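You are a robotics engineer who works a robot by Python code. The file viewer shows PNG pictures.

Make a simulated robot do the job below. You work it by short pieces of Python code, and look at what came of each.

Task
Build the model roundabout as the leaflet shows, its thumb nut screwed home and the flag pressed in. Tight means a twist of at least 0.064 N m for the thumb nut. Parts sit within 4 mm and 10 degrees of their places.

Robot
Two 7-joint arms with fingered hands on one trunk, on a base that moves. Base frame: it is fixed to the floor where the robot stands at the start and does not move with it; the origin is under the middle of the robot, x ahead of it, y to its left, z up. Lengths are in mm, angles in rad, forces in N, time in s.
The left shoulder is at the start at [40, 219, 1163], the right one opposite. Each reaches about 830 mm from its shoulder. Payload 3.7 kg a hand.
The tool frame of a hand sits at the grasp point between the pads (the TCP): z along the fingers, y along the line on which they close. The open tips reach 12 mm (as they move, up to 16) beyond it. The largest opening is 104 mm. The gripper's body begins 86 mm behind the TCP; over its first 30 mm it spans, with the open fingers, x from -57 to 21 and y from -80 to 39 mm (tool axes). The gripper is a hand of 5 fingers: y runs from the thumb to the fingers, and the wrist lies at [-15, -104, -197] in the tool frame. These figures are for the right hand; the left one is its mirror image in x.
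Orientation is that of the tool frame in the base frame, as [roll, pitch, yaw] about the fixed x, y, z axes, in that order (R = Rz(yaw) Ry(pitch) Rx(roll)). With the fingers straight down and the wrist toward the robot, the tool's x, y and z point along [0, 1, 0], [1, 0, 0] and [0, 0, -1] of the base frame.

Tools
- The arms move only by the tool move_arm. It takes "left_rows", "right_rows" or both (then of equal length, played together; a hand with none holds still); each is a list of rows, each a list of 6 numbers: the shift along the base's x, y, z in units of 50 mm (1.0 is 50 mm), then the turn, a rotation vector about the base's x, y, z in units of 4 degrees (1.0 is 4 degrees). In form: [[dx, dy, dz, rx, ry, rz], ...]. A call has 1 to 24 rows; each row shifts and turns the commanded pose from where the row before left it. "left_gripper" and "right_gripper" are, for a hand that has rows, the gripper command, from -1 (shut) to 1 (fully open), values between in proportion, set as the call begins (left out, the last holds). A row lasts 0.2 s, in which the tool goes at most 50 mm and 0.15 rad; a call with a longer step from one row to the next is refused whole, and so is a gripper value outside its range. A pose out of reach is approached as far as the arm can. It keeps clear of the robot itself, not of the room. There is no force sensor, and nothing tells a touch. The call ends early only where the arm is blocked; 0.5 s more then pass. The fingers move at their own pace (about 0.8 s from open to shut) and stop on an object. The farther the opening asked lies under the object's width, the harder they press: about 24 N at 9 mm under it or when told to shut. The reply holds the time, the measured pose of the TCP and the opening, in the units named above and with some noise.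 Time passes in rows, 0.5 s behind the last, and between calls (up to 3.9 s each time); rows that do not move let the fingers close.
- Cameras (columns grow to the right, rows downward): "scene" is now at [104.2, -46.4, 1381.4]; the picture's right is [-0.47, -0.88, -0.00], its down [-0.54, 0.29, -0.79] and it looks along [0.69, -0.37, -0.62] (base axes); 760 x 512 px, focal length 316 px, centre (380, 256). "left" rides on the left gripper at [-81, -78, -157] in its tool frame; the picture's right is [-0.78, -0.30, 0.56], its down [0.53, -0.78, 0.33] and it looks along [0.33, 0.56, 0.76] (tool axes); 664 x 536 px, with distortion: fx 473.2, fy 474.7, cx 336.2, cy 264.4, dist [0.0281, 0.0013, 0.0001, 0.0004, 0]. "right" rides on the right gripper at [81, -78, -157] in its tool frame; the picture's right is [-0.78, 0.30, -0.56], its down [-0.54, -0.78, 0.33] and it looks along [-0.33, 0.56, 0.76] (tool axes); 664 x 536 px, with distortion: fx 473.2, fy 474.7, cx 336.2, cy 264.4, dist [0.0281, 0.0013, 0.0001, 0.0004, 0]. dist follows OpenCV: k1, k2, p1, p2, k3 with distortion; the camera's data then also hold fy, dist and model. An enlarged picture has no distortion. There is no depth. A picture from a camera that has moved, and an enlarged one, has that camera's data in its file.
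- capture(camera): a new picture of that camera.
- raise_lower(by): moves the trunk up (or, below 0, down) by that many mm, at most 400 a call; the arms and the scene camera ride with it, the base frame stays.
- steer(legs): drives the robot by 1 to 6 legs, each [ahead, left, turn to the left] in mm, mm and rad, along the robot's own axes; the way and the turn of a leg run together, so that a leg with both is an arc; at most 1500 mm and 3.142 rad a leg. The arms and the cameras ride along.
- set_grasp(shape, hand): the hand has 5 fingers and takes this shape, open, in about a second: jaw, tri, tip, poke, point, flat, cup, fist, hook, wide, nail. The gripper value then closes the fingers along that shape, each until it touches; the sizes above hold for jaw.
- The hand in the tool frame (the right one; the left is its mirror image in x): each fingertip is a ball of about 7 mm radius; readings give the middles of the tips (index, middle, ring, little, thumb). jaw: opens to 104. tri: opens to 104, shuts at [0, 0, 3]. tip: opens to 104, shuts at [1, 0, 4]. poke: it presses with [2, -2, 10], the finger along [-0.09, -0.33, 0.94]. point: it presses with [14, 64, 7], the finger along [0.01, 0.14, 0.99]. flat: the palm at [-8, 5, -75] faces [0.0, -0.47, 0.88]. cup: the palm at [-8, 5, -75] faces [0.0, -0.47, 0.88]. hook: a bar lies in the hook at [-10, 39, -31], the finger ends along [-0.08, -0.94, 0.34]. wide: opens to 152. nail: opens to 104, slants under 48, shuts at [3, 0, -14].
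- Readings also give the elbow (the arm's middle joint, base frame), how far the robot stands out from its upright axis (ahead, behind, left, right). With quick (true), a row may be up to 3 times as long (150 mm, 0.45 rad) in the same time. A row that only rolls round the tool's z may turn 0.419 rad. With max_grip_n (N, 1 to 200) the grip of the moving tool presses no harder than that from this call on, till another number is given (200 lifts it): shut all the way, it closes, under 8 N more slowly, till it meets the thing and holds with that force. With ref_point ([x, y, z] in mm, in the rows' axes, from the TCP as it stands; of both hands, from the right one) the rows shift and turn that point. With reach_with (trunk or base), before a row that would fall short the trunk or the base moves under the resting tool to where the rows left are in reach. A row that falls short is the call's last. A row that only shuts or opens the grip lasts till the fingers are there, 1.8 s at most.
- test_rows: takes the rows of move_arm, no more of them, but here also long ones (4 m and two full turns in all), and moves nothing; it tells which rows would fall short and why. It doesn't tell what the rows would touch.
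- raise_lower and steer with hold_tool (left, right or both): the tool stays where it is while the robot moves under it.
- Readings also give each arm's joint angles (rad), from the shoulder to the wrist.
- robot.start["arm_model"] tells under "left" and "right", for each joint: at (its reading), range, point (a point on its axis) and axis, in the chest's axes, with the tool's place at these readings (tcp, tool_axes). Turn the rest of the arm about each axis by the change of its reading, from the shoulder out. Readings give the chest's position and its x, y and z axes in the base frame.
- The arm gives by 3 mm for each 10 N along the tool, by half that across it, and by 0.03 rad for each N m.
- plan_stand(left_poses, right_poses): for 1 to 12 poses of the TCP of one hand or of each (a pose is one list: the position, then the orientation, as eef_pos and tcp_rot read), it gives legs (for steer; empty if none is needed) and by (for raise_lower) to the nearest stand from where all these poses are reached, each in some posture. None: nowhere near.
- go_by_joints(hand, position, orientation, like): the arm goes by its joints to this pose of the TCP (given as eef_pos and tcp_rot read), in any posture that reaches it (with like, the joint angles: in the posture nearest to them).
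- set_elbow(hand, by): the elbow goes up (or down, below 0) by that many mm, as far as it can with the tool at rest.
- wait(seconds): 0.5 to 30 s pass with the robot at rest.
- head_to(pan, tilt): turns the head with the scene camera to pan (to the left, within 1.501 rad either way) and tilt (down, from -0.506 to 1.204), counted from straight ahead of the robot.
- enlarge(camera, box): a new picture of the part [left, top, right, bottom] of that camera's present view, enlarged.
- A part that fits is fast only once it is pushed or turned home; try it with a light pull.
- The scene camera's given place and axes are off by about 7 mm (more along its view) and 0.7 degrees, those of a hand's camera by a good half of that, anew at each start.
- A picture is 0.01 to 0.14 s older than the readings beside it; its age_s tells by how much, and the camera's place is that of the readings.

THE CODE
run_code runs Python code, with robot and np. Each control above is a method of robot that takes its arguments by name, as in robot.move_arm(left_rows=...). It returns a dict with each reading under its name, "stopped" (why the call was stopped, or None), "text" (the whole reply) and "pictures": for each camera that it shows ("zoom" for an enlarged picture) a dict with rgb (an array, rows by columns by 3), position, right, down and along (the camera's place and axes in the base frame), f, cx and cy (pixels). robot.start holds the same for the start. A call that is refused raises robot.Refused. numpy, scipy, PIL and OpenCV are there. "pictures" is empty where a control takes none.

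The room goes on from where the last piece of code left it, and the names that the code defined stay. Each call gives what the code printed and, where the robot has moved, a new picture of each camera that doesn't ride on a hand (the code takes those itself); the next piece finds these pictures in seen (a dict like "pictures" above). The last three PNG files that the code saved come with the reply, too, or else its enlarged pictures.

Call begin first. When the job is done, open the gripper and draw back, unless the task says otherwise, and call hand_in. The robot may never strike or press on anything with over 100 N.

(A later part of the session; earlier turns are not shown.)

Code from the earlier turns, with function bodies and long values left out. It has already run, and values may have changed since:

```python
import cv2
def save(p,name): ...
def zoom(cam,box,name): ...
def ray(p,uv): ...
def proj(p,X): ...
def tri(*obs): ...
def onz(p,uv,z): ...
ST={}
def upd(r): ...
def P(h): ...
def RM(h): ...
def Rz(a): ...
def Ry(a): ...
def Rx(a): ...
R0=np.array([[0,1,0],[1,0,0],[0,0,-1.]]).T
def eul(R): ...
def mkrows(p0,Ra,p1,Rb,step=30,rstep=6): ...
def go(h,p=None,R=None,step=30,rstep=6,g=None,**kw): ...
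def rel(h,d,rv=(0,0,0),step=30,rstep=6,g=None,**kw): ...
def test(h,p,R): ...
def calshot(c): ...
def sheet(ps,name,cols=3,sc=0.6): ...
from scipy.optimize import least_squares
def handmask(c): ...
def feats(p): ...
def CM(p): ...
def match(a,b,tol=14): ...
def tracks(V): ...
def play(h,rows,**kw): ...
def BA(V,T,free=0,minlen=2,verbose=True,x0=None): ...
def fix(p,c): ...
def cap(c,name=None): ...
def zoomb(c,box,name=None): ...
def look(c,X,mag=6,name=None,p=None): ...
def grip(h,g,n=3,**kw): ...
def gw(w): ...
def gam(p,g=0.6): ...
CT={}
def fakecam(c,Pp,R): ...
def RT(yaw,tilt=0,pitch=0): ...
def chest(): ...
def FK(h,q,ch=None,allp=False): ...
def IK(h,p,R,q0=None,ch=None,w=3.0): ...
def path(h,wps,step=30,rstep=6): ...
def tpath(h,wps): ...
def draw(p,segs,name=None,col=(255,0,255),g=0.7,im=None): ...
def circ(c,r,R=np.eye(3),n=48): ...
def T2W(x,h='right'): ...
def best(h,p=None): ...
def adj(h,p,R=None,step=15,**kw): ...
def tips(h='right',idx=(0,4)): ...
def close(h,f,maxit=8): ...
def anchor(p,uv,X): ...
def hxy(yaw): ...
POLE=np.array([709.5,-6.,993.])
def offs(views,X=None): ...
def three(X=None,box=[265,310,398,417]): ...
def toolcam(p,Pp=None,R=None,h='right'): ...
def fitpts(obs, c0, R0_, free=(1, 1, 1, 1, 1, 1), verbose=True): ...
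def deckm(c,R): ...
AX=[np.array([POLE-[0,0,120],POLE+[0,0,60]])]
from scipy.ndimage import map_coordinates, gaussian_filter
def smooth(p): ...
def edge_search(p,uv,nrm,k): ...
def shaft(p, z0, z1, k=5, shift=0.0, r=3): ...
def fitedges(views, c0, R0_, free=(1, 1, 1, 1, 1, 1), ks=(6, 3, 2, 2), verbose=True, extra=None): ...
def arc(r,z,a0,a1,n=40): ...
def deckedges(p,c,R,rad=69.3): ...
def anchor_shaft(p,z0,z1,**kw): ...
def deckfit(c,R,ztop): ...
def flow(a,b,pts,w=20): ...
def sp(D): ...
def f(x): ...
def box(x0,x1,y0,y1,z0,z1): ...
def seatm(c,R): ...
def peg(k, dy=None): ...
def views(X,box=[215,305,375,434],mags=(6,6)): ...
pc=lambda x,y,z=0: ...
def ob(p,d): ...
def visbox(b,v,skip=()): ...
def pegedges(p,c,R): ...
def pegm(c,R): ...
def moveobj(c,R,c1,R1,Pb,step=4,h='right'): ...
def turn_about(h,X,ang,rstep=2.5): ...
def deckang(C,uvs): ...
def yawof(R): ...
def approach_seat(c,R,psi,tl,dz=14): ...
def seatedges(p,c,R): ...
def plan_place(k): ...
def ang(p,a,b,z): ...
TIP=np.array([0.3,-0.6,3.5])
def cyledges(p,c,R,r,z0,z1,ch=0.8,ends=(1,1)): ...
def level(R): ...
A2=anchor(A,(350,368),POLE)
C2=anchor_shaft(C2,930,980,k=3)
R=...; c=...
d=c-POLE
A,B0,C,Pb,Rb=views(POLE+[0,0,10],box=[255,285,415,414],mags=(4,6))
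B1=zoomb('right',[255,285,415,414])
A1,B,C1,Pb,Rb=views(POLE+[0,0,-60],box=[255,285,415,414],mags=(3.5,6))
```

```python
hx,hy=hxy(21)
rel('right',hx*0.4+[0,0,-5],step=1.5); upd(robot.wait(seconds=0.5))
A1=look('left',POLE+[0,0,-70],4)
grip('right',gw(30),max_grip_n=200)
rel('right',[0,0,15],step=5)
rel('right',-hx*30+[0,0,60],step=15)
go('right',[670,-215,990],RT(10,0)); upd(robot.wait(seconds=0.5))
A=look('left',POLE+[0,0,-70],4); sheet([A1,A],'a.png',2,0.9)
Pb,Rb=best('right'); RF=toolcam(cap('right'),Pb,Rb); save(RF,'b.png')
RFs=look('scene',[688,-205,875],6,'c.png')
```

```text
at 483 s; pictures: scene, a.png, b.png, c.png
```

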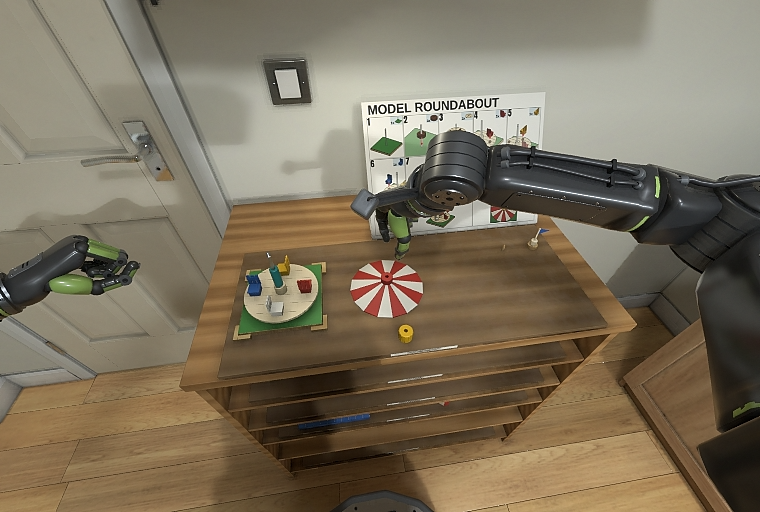

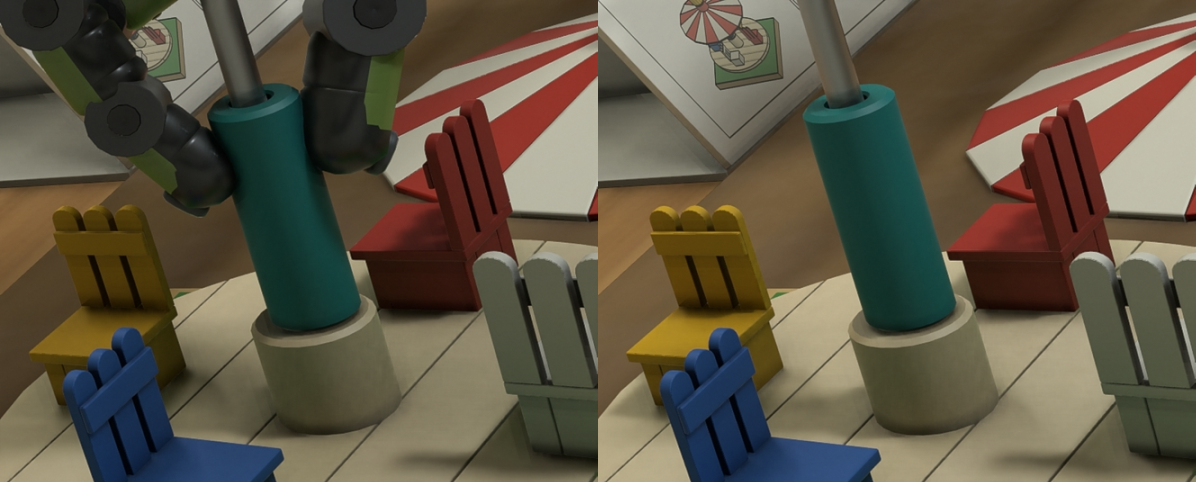

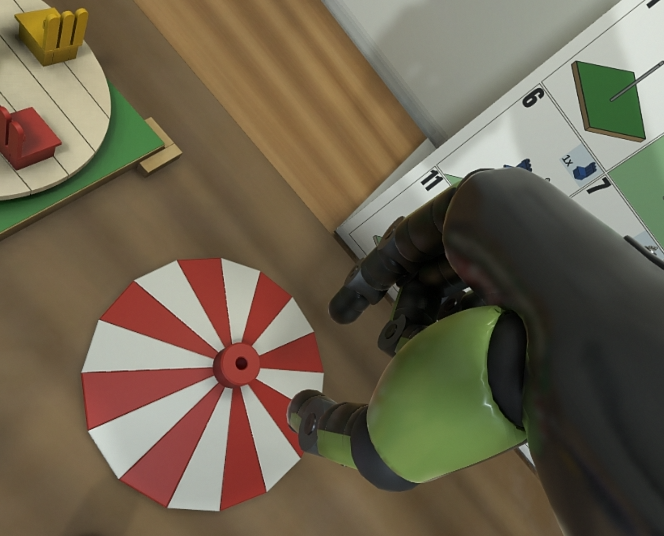

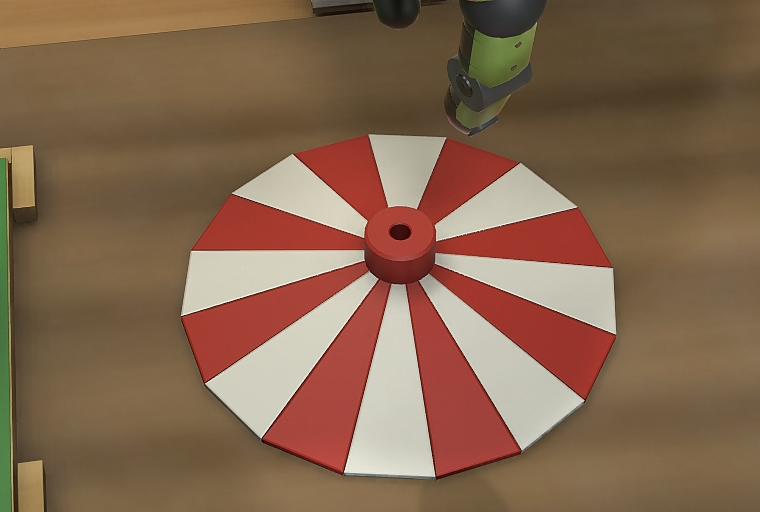

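```python
zoomb('scene',[460,210,580,290],'c.png')
C=look('scene',POLE+[0,0,-90],6)
def plankang(C,a0):
    c0=np.r_[710,-6,888.]
    pls=[np.array([[-x_,y,0],[x_,y,0]]) for y in(-50,-30,-10,10,30,50) for x_ in[np.sqrt(66**2-y*y)]]
    # dark-line score over angle and offset
    g=cv2.cvtColor(C['rgb'],cv2.COLOR_RGB2GRAY).astype(float); g=gaussian_filter(g,0.8)-gaussian_filter(g,3); g=np.clip(g,-12,0)
    M=np.concatenate([np.linspace(p[0],p[1],80) for p in pls]); bestv=(0,)
    for an in np.arange(a0-8,a0+8,0.25):
        for sc0 in(0.98,0.99,1.0):
          for o in np.arange(-4,4.1,0.3):
            uv=proj(C,c0+((M*[1,sc0,1]+[0,o,0])@Rz(an).T))-0.5
            v=map_coordinates(g,[uv[:,1],uv[:,0]],order=1).mean()
            if v<bestv[0]: bestv=(v,an,o,sc0)
    return np.round(bestv,2).tolist()
print(plankang(C,-102))
grip('right',gw(2))
a_=np.radians(-147); pt=np.array([710+60*np.cos(a_),-6+60*np.sin(a_),888.]); er=np.array([np.cos(a_),np.sin(a_),0]); et=np.array([-er[1],er[0],0])
Rg=RT(123,-20)
go('right',pt+er*50+[0,0,90],Rg,rstep=5)
tgt=pt+[0,0,7]-Rg@TIP
adj('right',tgt+[0,0,8],Rg,step=10); upd(robot.wait(seconds=0.5))
A=look('left',pt,3,'a.png'); look('scene',pt,6,'b.png'); print(best('right')[0]-tgt)
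```

```text
[-8.48, -102.75, 0.8, 1.0]
[ 0.4 -0.4  9.3]
at 493 s; pictures: scene, c.png, a.png, b.png
```

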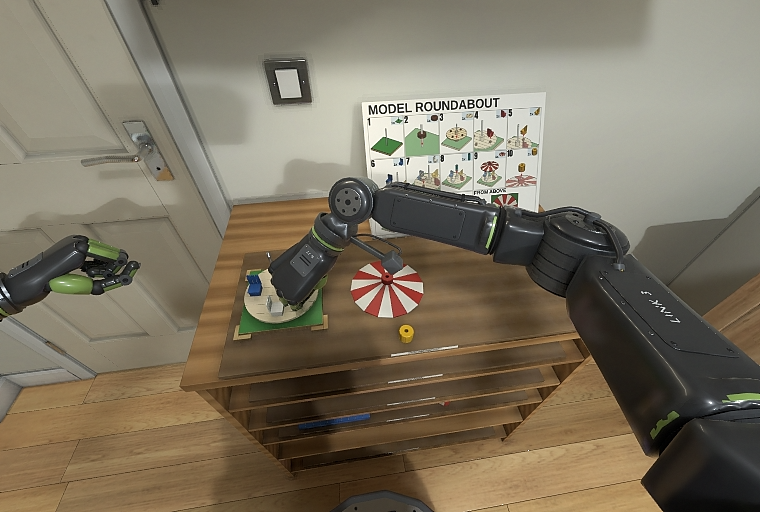

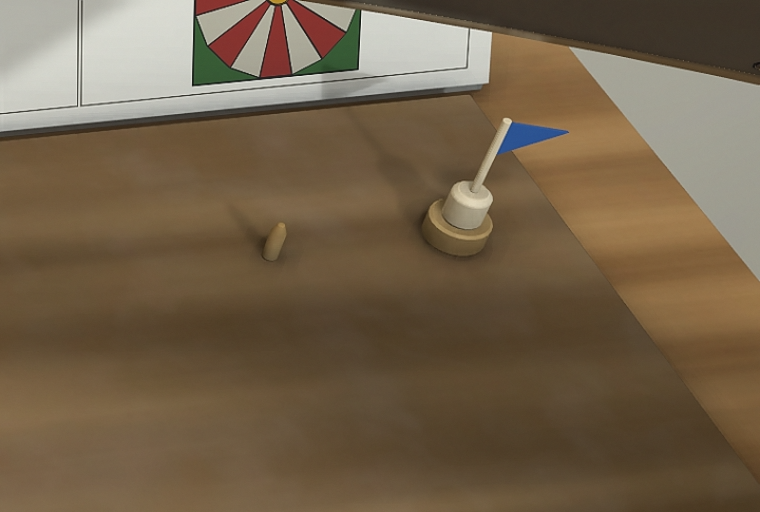

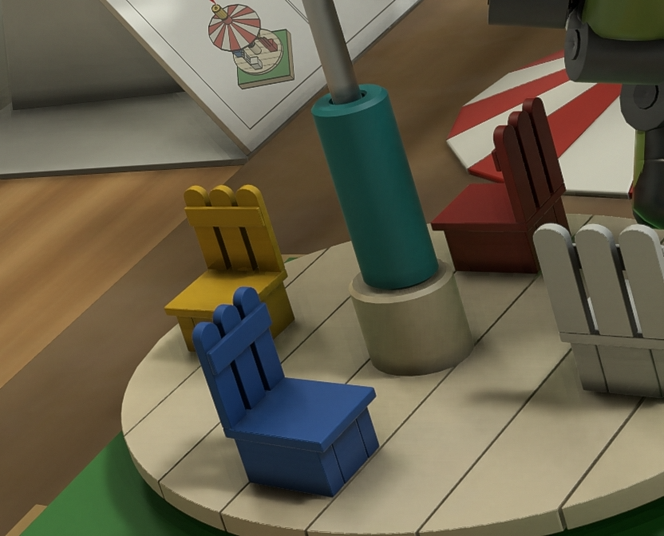

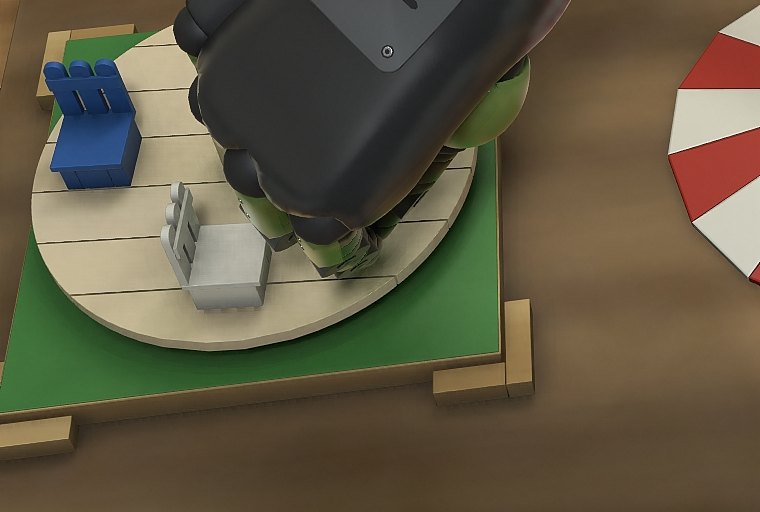

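```python
b0=cap('right')
rel('right',er*2+[0,0,-10.8],step=2); upd(robot.wait(seconds=0.5))
b1=cap('right'); C1=look('scene',POLE+[0,0,-90],6); print(plankang(C1,-102))
rel('right',et*4.3,step=1); upd(robot.wait(seconds=0.5))
rel('right',[0,0,10],step=2); upd(robot.wait(seconds=0.5))
C=look('scene',POLE+[0,0,-90],6); print(plankang(C,-100))
sheet([b0,b1],'a.png',2,0.9); save(C,'b.png')
```

```text
[-2.37, -103.75, -0.4, 1.0]
[-4.61, -98.0, 0.8, 1.0]
at 499 s; pictures: scene, a.png, b.png
```

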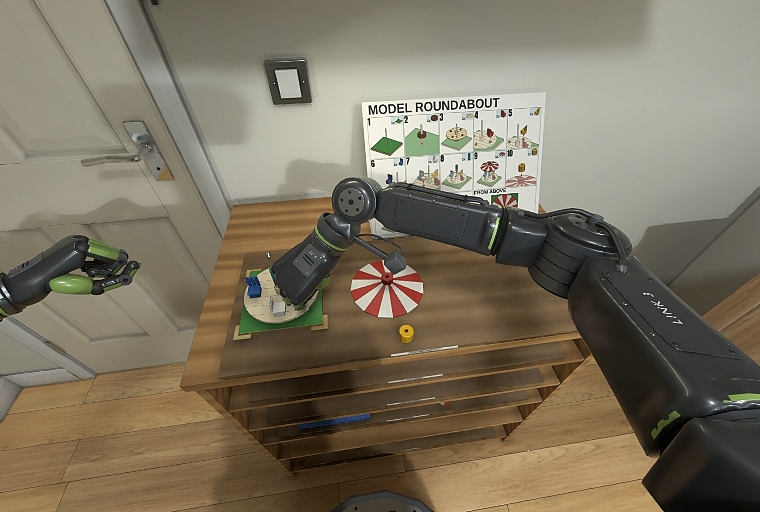

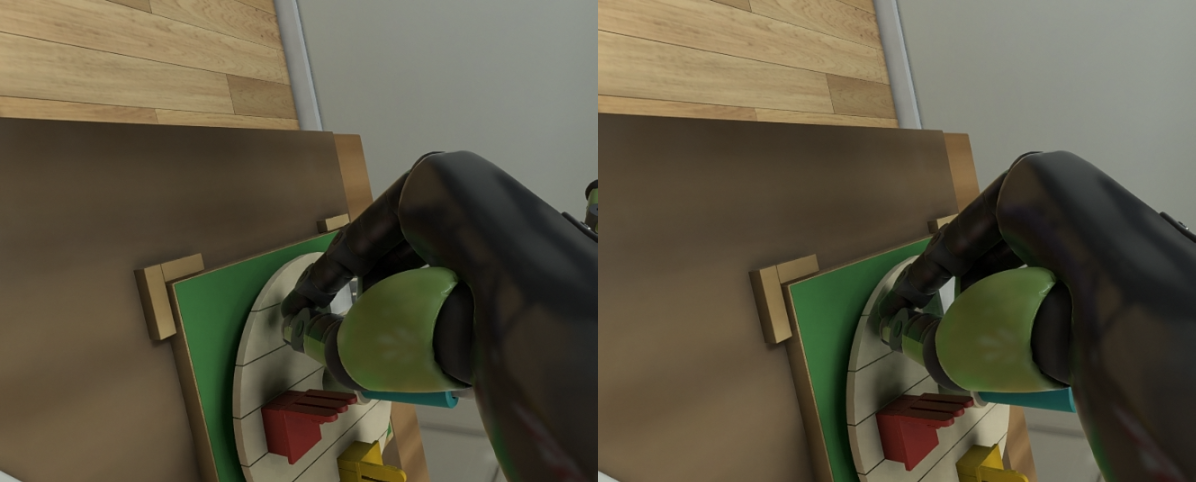

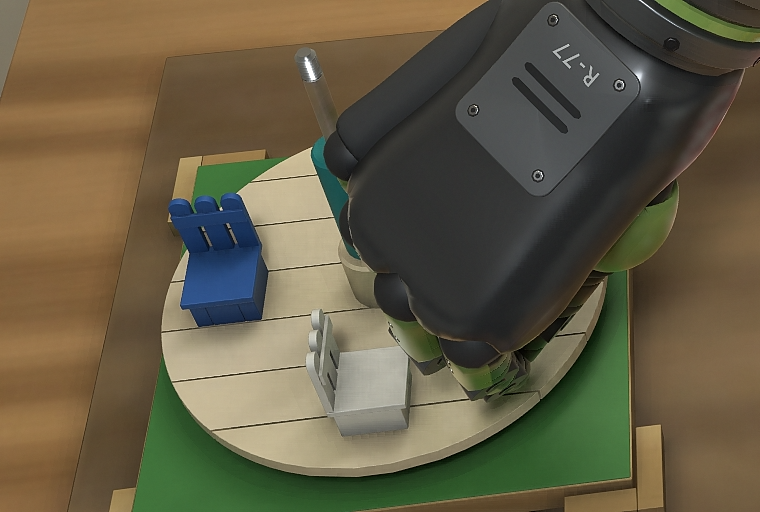

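```python
rel('right',er*20+[0,0,50],step=10)
go('right',[630,-170,990],RT(60,0),rstep=5)
HR,res=tri((RF,(241,363)),(RFs,(400,231.5))); print('hub top',HR,res)
v1=[(369,135),(446,137),(520,163),(578,208),(613,267),(616,334),(585,400),(522,451),(436,475),(345,472),(263,438),(205,382),(182,316),(191,250),(232,194),(294,154)]
X=np.array([onz(RFs,v,863) for v in v1]); cc=X.mean(0); print(cc,np.linalg.norm(X-cc,axis=1),np.degrees(np.arctan2(X[:,1]-cc[1],X[:,0]-cc[0])))
o,d=ray(RFs,(400,231.5)); t=np.linalg.lstsq(d[:2,None],cc[:2]-o[:2],rcond=None)[0]; print('hub top from scene',o+t*d)
print('hub dia',np.linalg.norm(onz(RFs,(364.5,234),HR[2]-1)-onz(RFs,(436,234),HR[2]-1)))
for uv in((400,260),(400,284)):
    o,d=ray(RFs,uv); s_=least_squares(lambda t:np.linalg.norm((o+t*d-cc)[:2])-11,[600]); print(uv,o+s_.x*d)
go('right',[675,-215,950],RT(21,12),g=gw(36)); upd(robot.wait(seconds=0.5))
Pb,Rb=best('right'); a=toolcam(look('right',HR,3),Pb,Rb); draw(a,[circ(HR,3.5),circ(HR-[0,0,1],11)],'a.png'); look('left',HR,6,'b.png');
```

```text
hub top [ 679.8 -208.6  896.4] [0.0, 0.0]
[ 681.  -209.3  863. ] [74.4 74.8 74.4 74.4 74.8 74.6 74.8 75.1 74.4 74.7 74.5 74.7 74.6 75.  74.5 74.5] [  -8.7  -30.7  -53.6  -76.2  -98.5 -120.8 -143.7 -166.2  171.4  149.1  126.5  103.6   81.3   58.9   36.4   13.8]
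hub top from scene [ 681.1 -209.   894.7]
hub dia 23.56643248757772
(400, 260) [ 670.6 -205.7  893.3]
(400, 284) [ 670.6 -205.9  880.8]
at 506 s; pictures: scene, a.png, b.png
```

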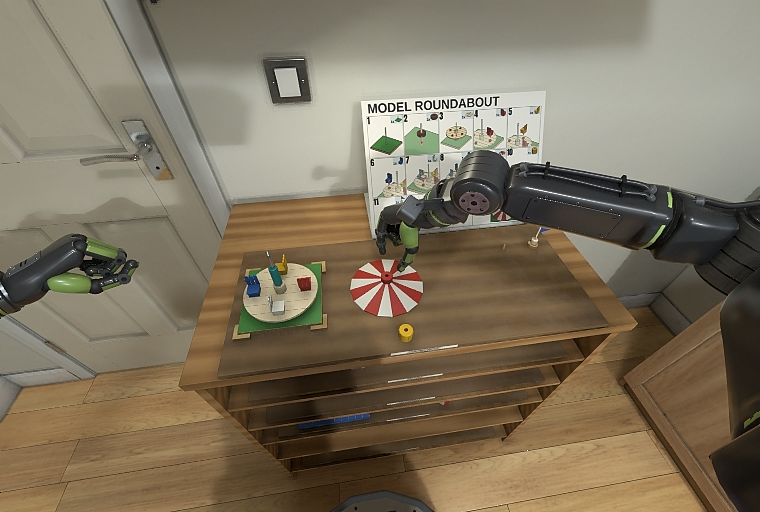

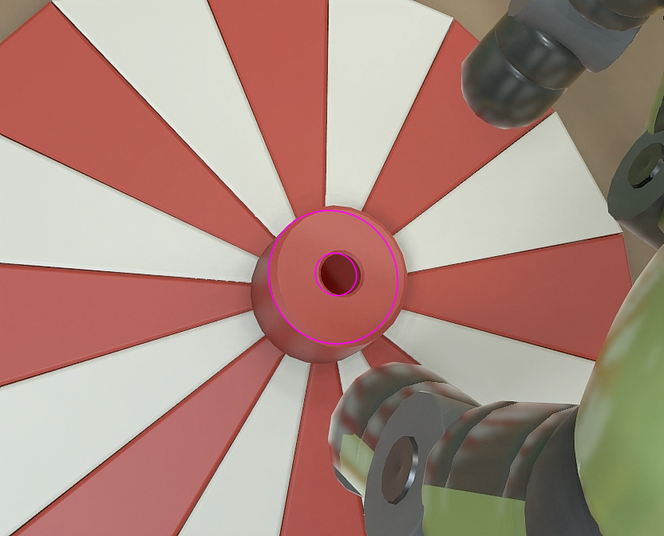

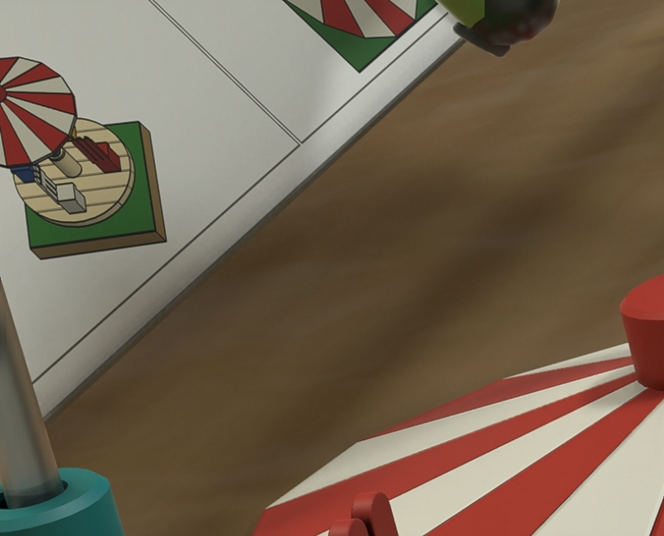

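```python
HR=onz(a,(341,273.5),895); print(HR)
Rg=RT(32.6,20)
tgt=HR-[0,0,6.3]-Rg@TIP
adj('right',tgt+[0,0,20],Rg,step=10); adj('right',tgt+[0,0,3],Rg,step=5); upd(robot.wait(seconds=0.5))
Pb,Rb=best('right'); a=toolcam(zoomb('right',[240,270,430,423]),Pb,Rb); print(Pb-tgt)
Tt=Pb+Rb@TIP; Tt[2]=895
draw(a,[circ(Tt,3.5),circ(Tt-[0,0,1],12)],'a.png'); look('scene',HR,6,'b.png');
```

```text
[ 681.1 -209.2  895. ]
[-0.5  1.   3.7]
at 509 s; pictures: scene, a.png, b.png
```

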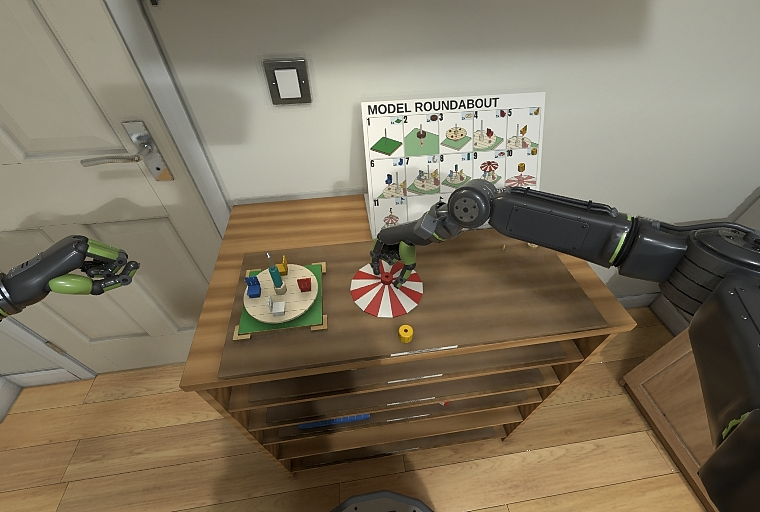

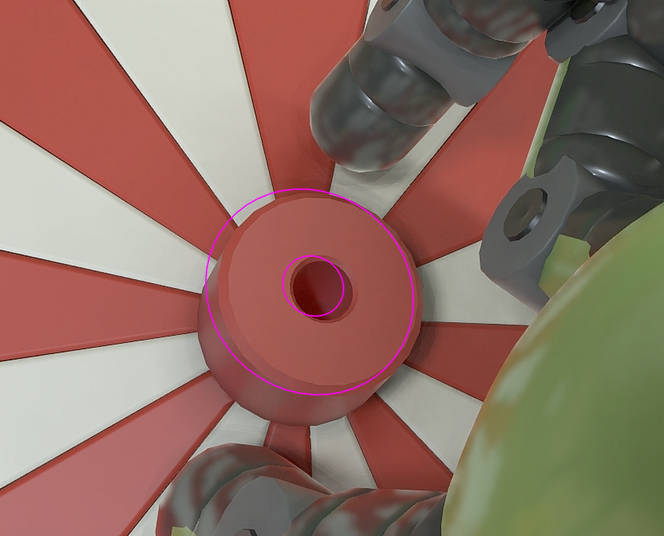

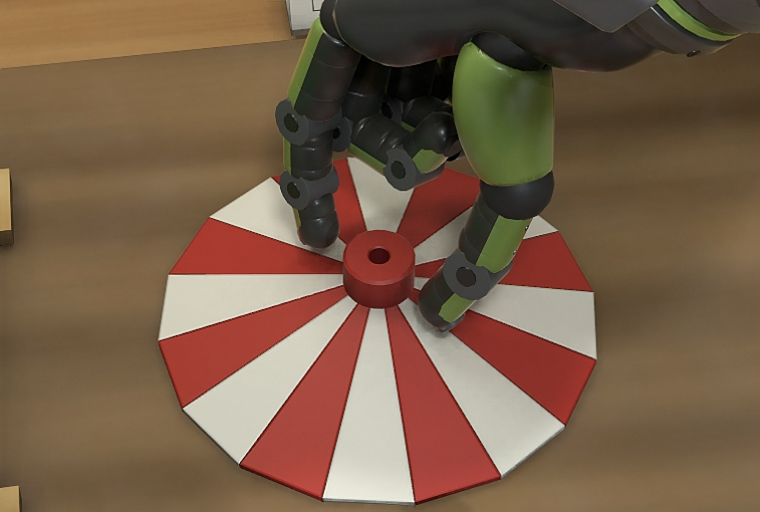

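```python
d=onz(a,(324,288.5),895)-Tt; print(d)
rel('right',[d[0],d[1],-3.2],step=2)
b0=zoomb('right',[240,270,430,423])
close('right',10)
b=zoomb('right',[240,270,430,423])
rel('right',[0,0,6],step=2); upd(robot.wait(seconds=1))
b2=zoomb('right',[240,270,430,423]); s1=look('scene',HR,6,'b.png'); print(ST['right_fingertips'])
sheet([gam(b0),gam(b),gam(b2)],'a.png',3,0.75)
```

```text
[ 0.8 -0.9  0. ]
grip 17.8 tips [0.0, 14.4, 4.0] [-7.8, -3.0, -57.7] [0.7, -18.0, 3.1]
[[1.3, 14.9, 4.1], [-8.6, -3.8, -55.6], [-24.9, -5.0, -62.7], [-35.7, -6.4, -69.1], [1.0, -18.1, 2.8]]
at 515 s; pictures: scene, b.png, a.png
```

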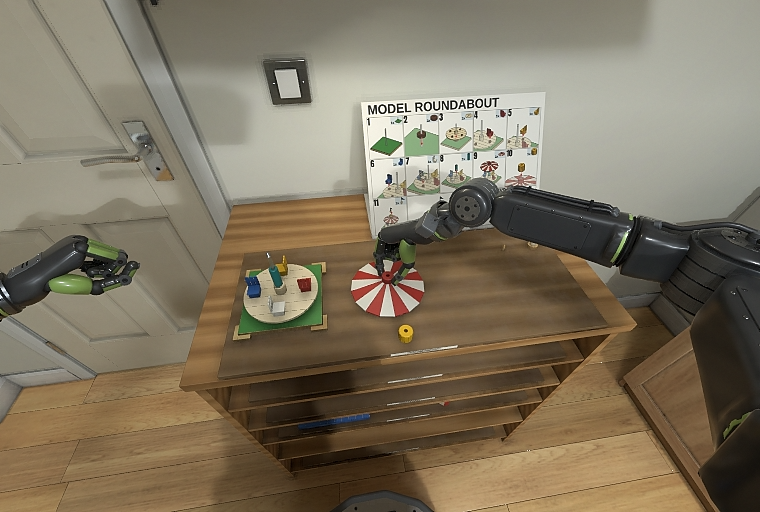

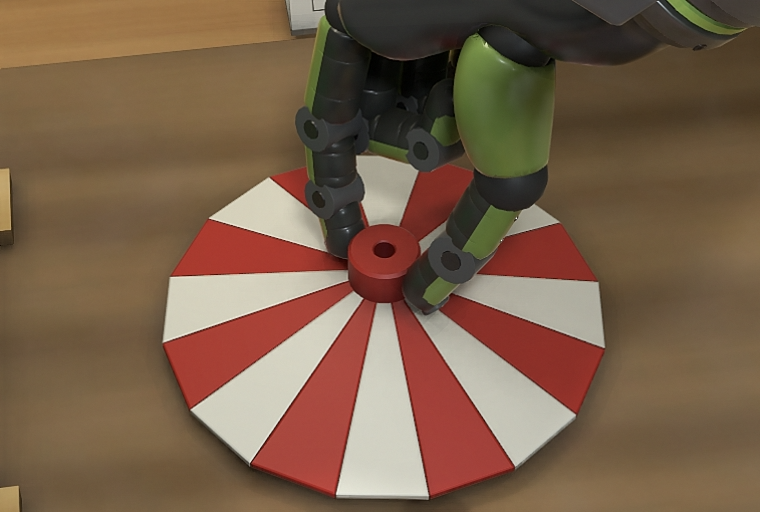

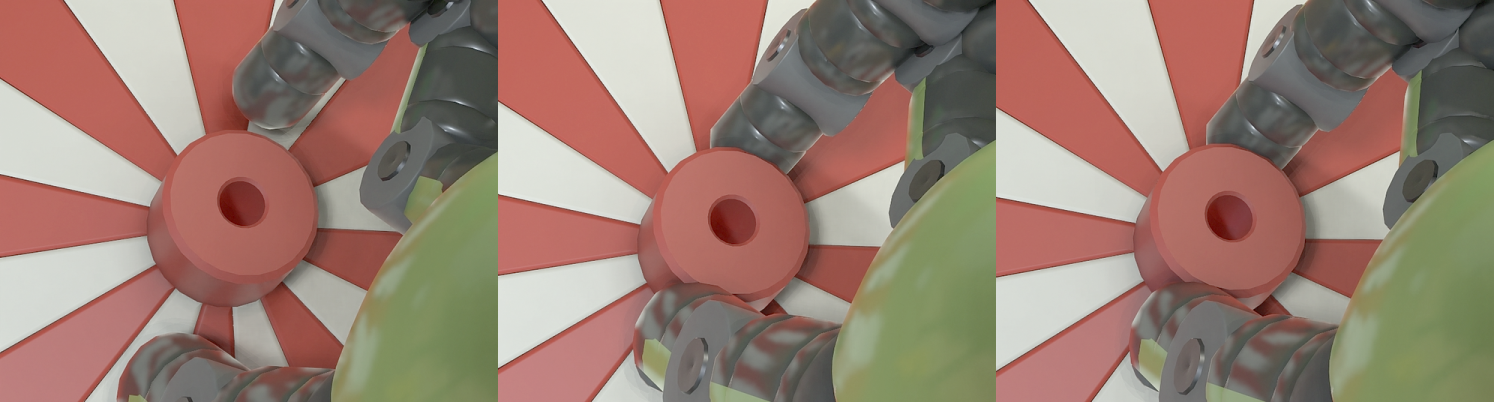

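```python
rel('right',[0,0,155],step=12)
Rg=RT(18,20); OB=np.array([0.8,-1.7,3.5])
go('right',POLE+[0,0,25+28]-Rg@OB,Rg,step=15,rstep=3); upd(robot.wait(seconds=1))
print(ST['right_fingertips'],P('right'))
A=look('left',POLE+[0,0,15],1.7,'a.png'); Pb,Rb=best('right'); B=toolcam(cap('right'),Pb,Rb); save(B,'b.png'); C=look('scene',POLE+[0,0,-5],4,'c.png')
```

```text
[[1.3, 14.9, 4.1], [-8.6, -3.8, -55.6], [-24.9, -5.0, -62.7], [-35.7, -6.4, -69.1], [1.0, -18.1, 2.8]] [ 712.6   -9.5 1048.8]
at 522 s; pictures: scene, a.png, b.png, c.png
```

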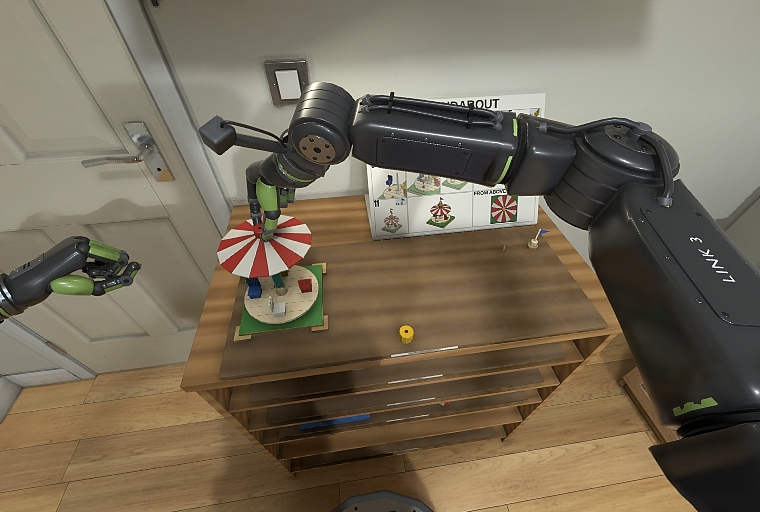

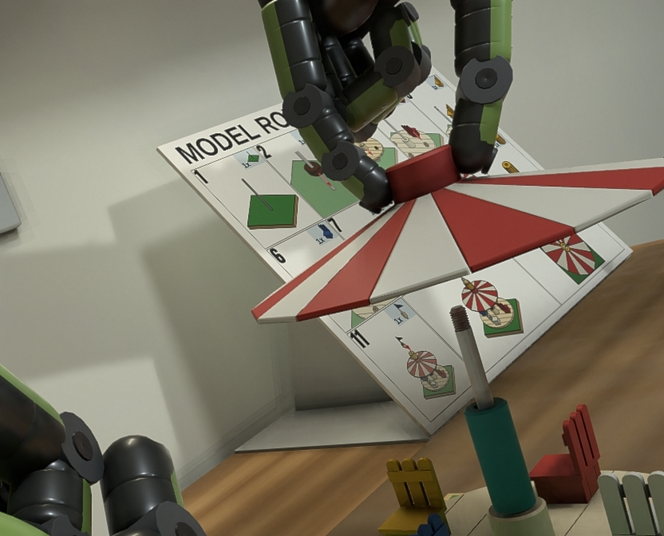

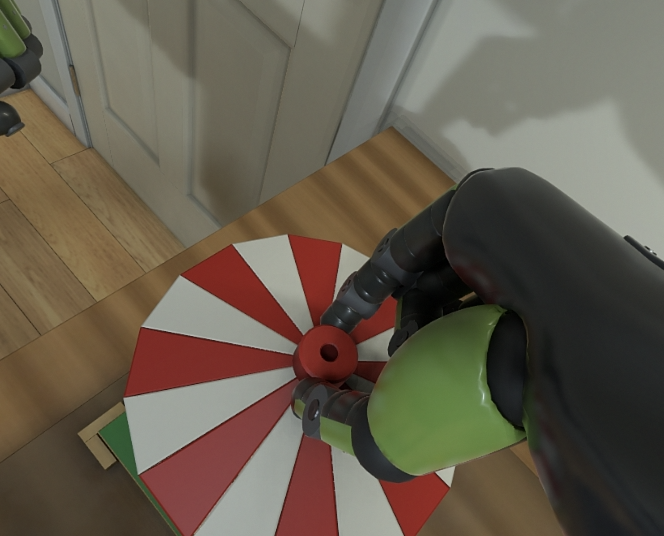

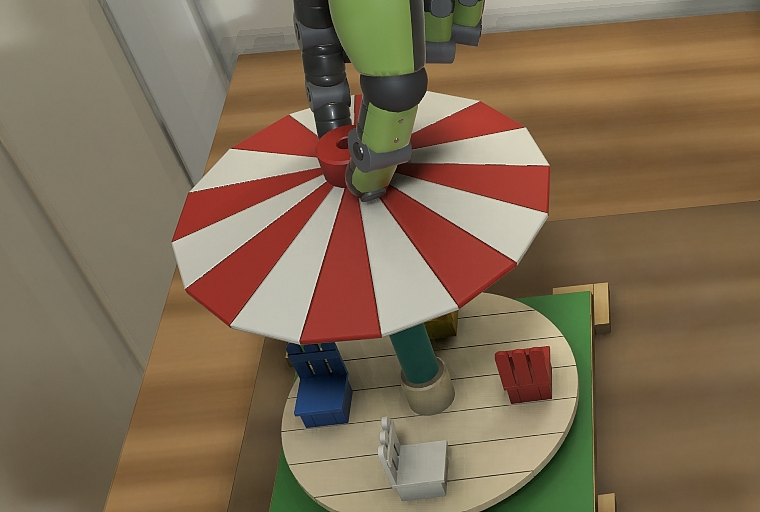

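```python
C1a=anchor(C1,(305,53),POLE)
BSQ=[np.array([[-74.6,-74.6,0],[74.6,-74.6,0],[74.6,74.6,0],[-74.6,74.6,0],[-74.6,-74.6,0]])]
cB,RB=fitedges([(C1a,BSQ)],np.r_[POLE[:2],873],Rz(-8.8),free=(1,1,0,0,0,1),ks=(8,4,2,2))
def anchor_base(p):
    c_,R_=fitedges([(p,BSQ)],cB,RB,free=(1,1,0,0,0,0),ks=(6,3,2,2))
    q=dict(p); q['position']=p['position']-(c_-cB); return q
C=look('scene',POLE+[0,0,-45],3.6); C2=anchor_base(C)
A2=anchor(A,(457,308),POLE)
def roofv(k,z=2.2): a_=np.radians(11.25+22.5*k); return (74.6*np.cos(a_),74.6*np.sin(a_),z)
def roofedges(p,c,R,spokes=True):
    v=R.T@(p['position']-c); az=np.degrees(np.arctan2(v[1],v[0])); el=np.degrees(np.arctan2(v[2],np.hypot(v[0],v[1]))); o=[]
    for k in range(16):
        da=abs((22.5*(k+1)-az+180)%360-180)
        if da<75: o.append(np.array([roofv(k,0),roofv(k+1,0)]))
        elif da>100 and el>25: o.append(np.array([roofv(k),roofv(k+1)]))
        da=abs((11.25+22.5*k-az+180)%360-180)
        if spokes and (da<70 or el>25):
            e=np.array(roofv(k)); o.append(np.array([[e[0]*0.3,e[1]*0.3,2.2+18.5*0.7/0.84],e]))
    return o
c=POLE+[0,0,23]; R=Rz(-8.8)
draw(A2,[c+e@R.T for e in roofedges(A2,c,R)]+AX,'a.png');draw(C2,[c+e@R.T for e in roofedges(C2,c,R)]+AX+[cB+BSQ[0]@RB.T],'b.png');
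```

```text
centre [709.8  -6.1 873. ] tilt [0. 0.] yaw -8.6 inl 0.82 273
centre [710.3  -5.9 873. ] tilt [0. 0.] yaw -8.6 inl 0.81 411
at 522 s; pictures: a.png, b.png
```

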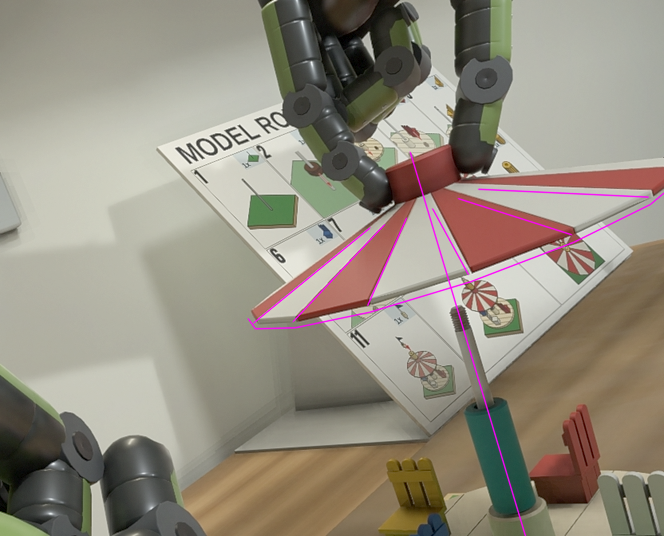

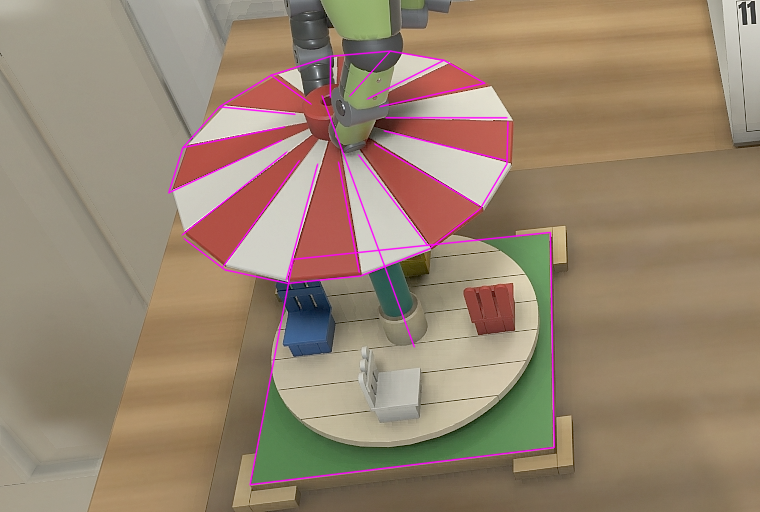

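```python
c,R=fitedges([(p,roofedges(p,c,R)) for p in(A2,C2)],POLE+[0,0,25],R,ks=(8,5,3,2,2)); print(c-POLE)
hub=lambda c,R:[circ(c+R@[0,0,33],12,R),circ(c+R@[0,0,34],3.5,R),np.array([c,c+R@[0,0,34]])]
draw(A2,[c+e@R.T for e in roofedges(A2,c,R)]+hub(c,R),'a.png');draw(C2,[c+e@R.T for e in roofedges(C2,c,R)]+hub(c,R),'b.png');
cb,Rb_=fitedges([(B,roofedges(B,c,R)+[circ([0,0,34],3.6)])],c,R,ks=(8,5,3,2,2))
```

```text
centre [ 708.3   -8.1 1016.6] tilt [ 0.6 -0.7] yaw -9.6 inl 0.98 1408
[-1.2 -2.1 23.6]
centre [ 710.    -7.8 1016.8] tilt [ 0.5 -0.6] yaw -9.8 inl 0.93 733
at 522 s; pictures: a.png, b.png
```

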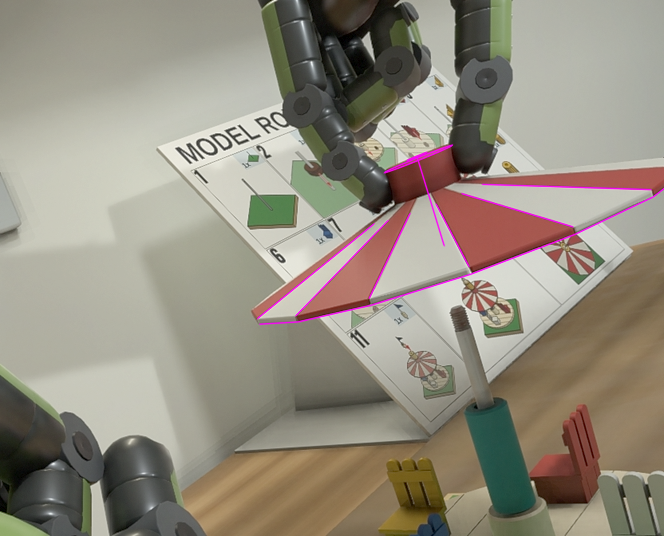

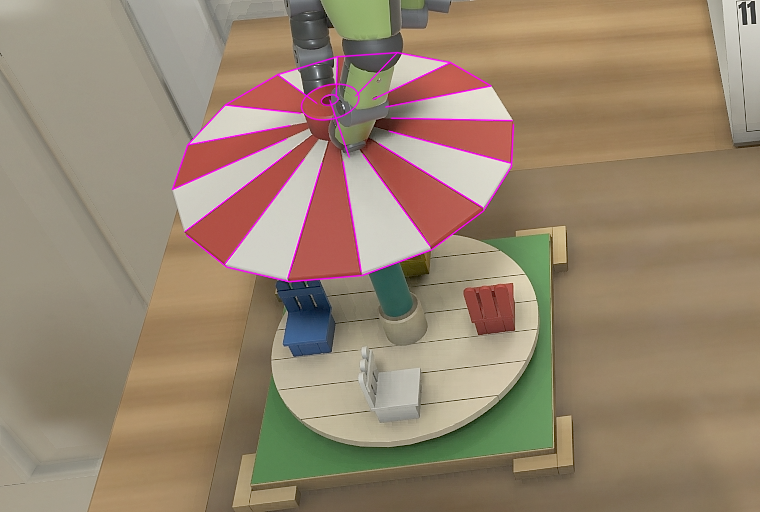

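```python
def shiftfit(p,edges,c0,R0_,ks=(8,4,2,2)):
    # shift the camera across its view so that a known model fits
    q=dict(p)
    for k in ks:
        M=[];Tn=[]
        for pl_ in edges:
            for a_,b_ in zip(pl_[:-1],pl_[1:]):
                L=np.linalg.norm(b_-a_); n=int(max(1,L/0.8))
                for t in (np.arange(n)+.5)/n: M.append(a_+t*(b_-a_));Tn.append((b_-a_)/L)
        X=c0+np.array(M)@R0_.T; uv=proj(q,X); t=proj(q,X+0.1*np.array(Tn)@R0_.T)-uv; t/=np.linalg.norm(t,axis=1)[:,None]; n=np.c_[-t[:,1],t[:,0]]
        o,g=edge_search(p,uv,n,k); s_=least_squares(lambda x:n@x-o,[0,0],loss='cauchy',f_scale=0.7)
        u0=proj(q,c0); q=anchor(q,u0+s_.x,c0)
    print('shift',q['position']-p['position'],'inl',round((abs(s_.fun)<1).mean(),2)); return q
cTu=np.r_[POLE[:2],908.]; eT=cyledges(A2,cTu,np.eye(3),8,0,45)
A3=shiftfit(A2,eT,cTu,np.eye(3)); cTu=cTu-(A3['position']-A2['position'])
moveobj(c,R,POLE+[0,0,3.5],Rz(-8.7),Pb,step=4); upd(robot.wait(seconds=1))
def rooffit(c,R):
    A=look('left',POLE+[0,0,-20],1.7); A2=shiftfit(A,eT,cTu,np.eye(3)); C2=anchor_base(look('scene',POLE+[0,0,-55],3.6))
    c,R=fitedges([(p,roofedges(p,c,R)) for p in(A2,C2)],c,R,ks=(8,5,3,2,2)); print(c-POLE)
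    draw(A2,[c+e@R.T for e in roofedges(A2,c,R)]+hub(c,R)+[cTu+e for e in eT],'a.png');draw(C2,[c+e@R.T for e in roofedges(C2,c,R)]+hub(c,R),'b.png');
    return c,R
c,R=rooffit(POLE+[0,0,3.5],Rz(-8.7))
```

```text
shift [-0.2 -0.7  1.2] inl 0.94
shift [-1.5 -0.9  0.5] inl 0.93
centre [709.6  -5.8 873. ] tilt [0. 0.] yaw -8.6 inl 0.83 376
centre [710.1  -5.6 996.2] tilt [0.2 0.3] yaw -8.8 inl 0.95 1417
[0.6 0.4 3.2]
at 525 s; pictures: scene, a.png, b.png
```

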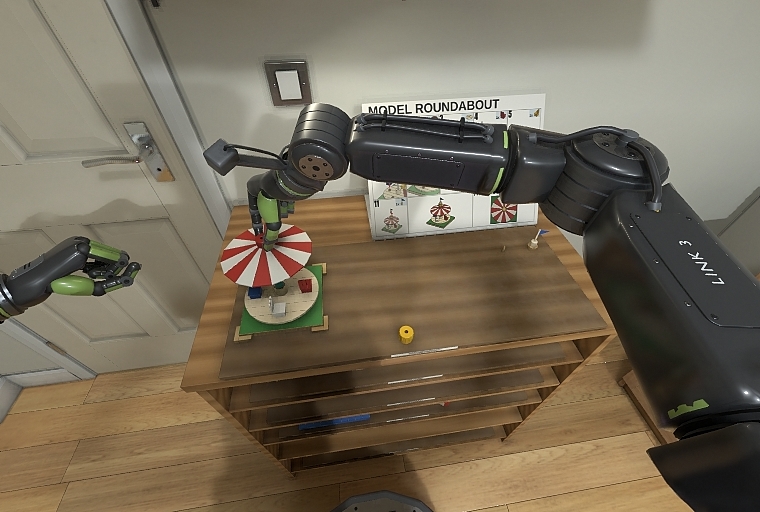

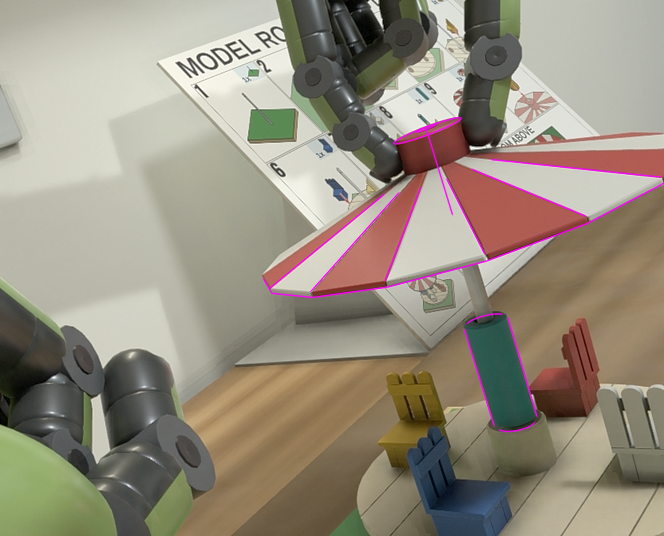

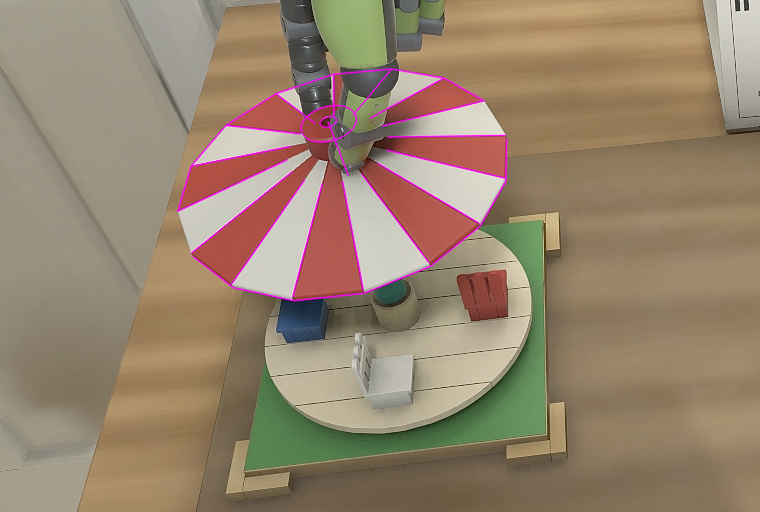

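```python
B0=zoomb('right',[120,225,420,467])
rel('right',[-0.5,-0.3,-1],step=2)
ims=[]
for i in range(4):
    rel('right',[0,0,-8],step=2); upd(robot.wait(seconds=0.5))
    B1=zoomb('right',[120,225,420,467]); fl=flow(B0,B1,[(460,283),(137,110),(50,230)],20); print(P('right'),fl)
    if abs(fl[0][0])+abs(fl[0][1])>4 or max(abs(f_[0])+abs(f_[1]) for f_ in fl[1:])>10: break
sheet([B0,B1,look('left',POLE+[0,0,-20],1.7)],'a.png',3,0.75)
```

```text
[ 711.6   -6.3 1018. ] [(0, 0, 0.99), (0, 1, 0.98), (1, 2, 0.97)]
[ 712.1   -6.1 1016.8] [(1, 0, 0.99), (6, -6, 0.99), (3, -9, 0.98)]
at 528 s; pictures: scene, a.png
```

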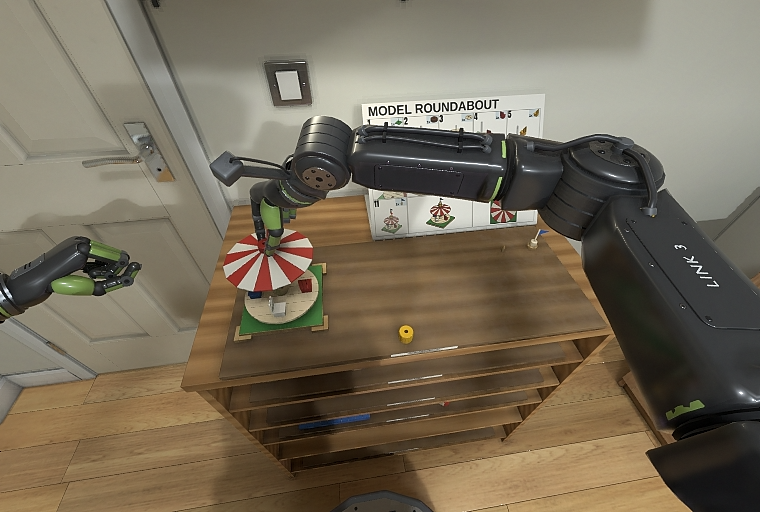

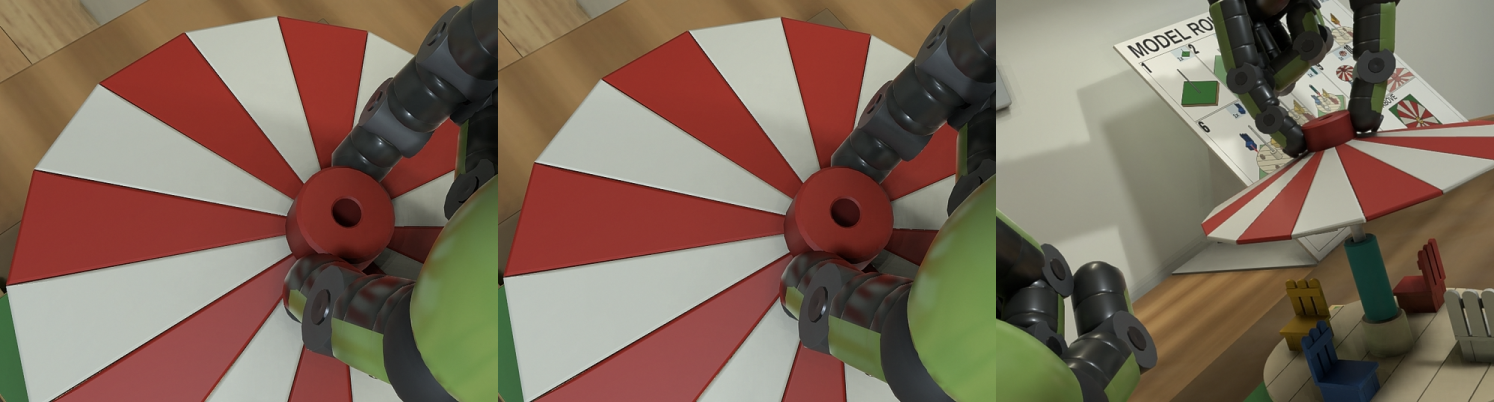

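```python
rel('right',[0,0,13],step=3); upd(robot.wait(seconds=0.5))
print(P('right'))
c,R=rooffit(POLE+[0,0,-1],Rz(-8.7))
for up in(55,62,70):
    RL2=Rz(-47)@Ry(-up)@Rx(-20)@R0
    for cz in(940,):
        PL2=np.array([600,270,cz])-RL2@CT['left'][0]
        q,e,m=IK('left',PL2,RL2); print(up,PL2,np.round(q,2).tolist(),round(e,1),round(m,2),proj(fakecam('left',PL2,RL2),POLE),'wrist',PL2+RL2@[15,-104,-197])
```

```text
[ 712.8   -6.3 1022.7]
shift [-1.4 -0.8  0.5] inl 0.9
centre [710.2  -5.9 873. ] tilt [0. 0.] yaw -8.6 inl 0.82 371
centre [708.8  -6.3 991.6] tilt [ 0.3 -0.3] yaw -7.7 inl 0.95 1411
[-0.7 -0.3 -1.4]
55 [739.  151.  899.6] [0.51, 1.06, -0.85, 1.32, 0.01, 0.89, 1.24] 0.0 1.11 [500.8  81.5] wrist [657.3 358.  917.7]
62 [741.4 148.4 922.1] [0.47, 1.03, -0.79, 1.31, 0.07, 0.96, 1.17] 0.0 1.05 [520.5 139.9] wrist [659.3 355.9 914.8]
70 [741.9 147.9 948.1] [0.44, 0.99, -0.72, 1.29, 0.13, 1.04, 1.1] 0.0 0.97 [546.  203.5] wrist [661.8 353.2 911.9]
at 530 s; pictures: scene, a.png, b.png
```

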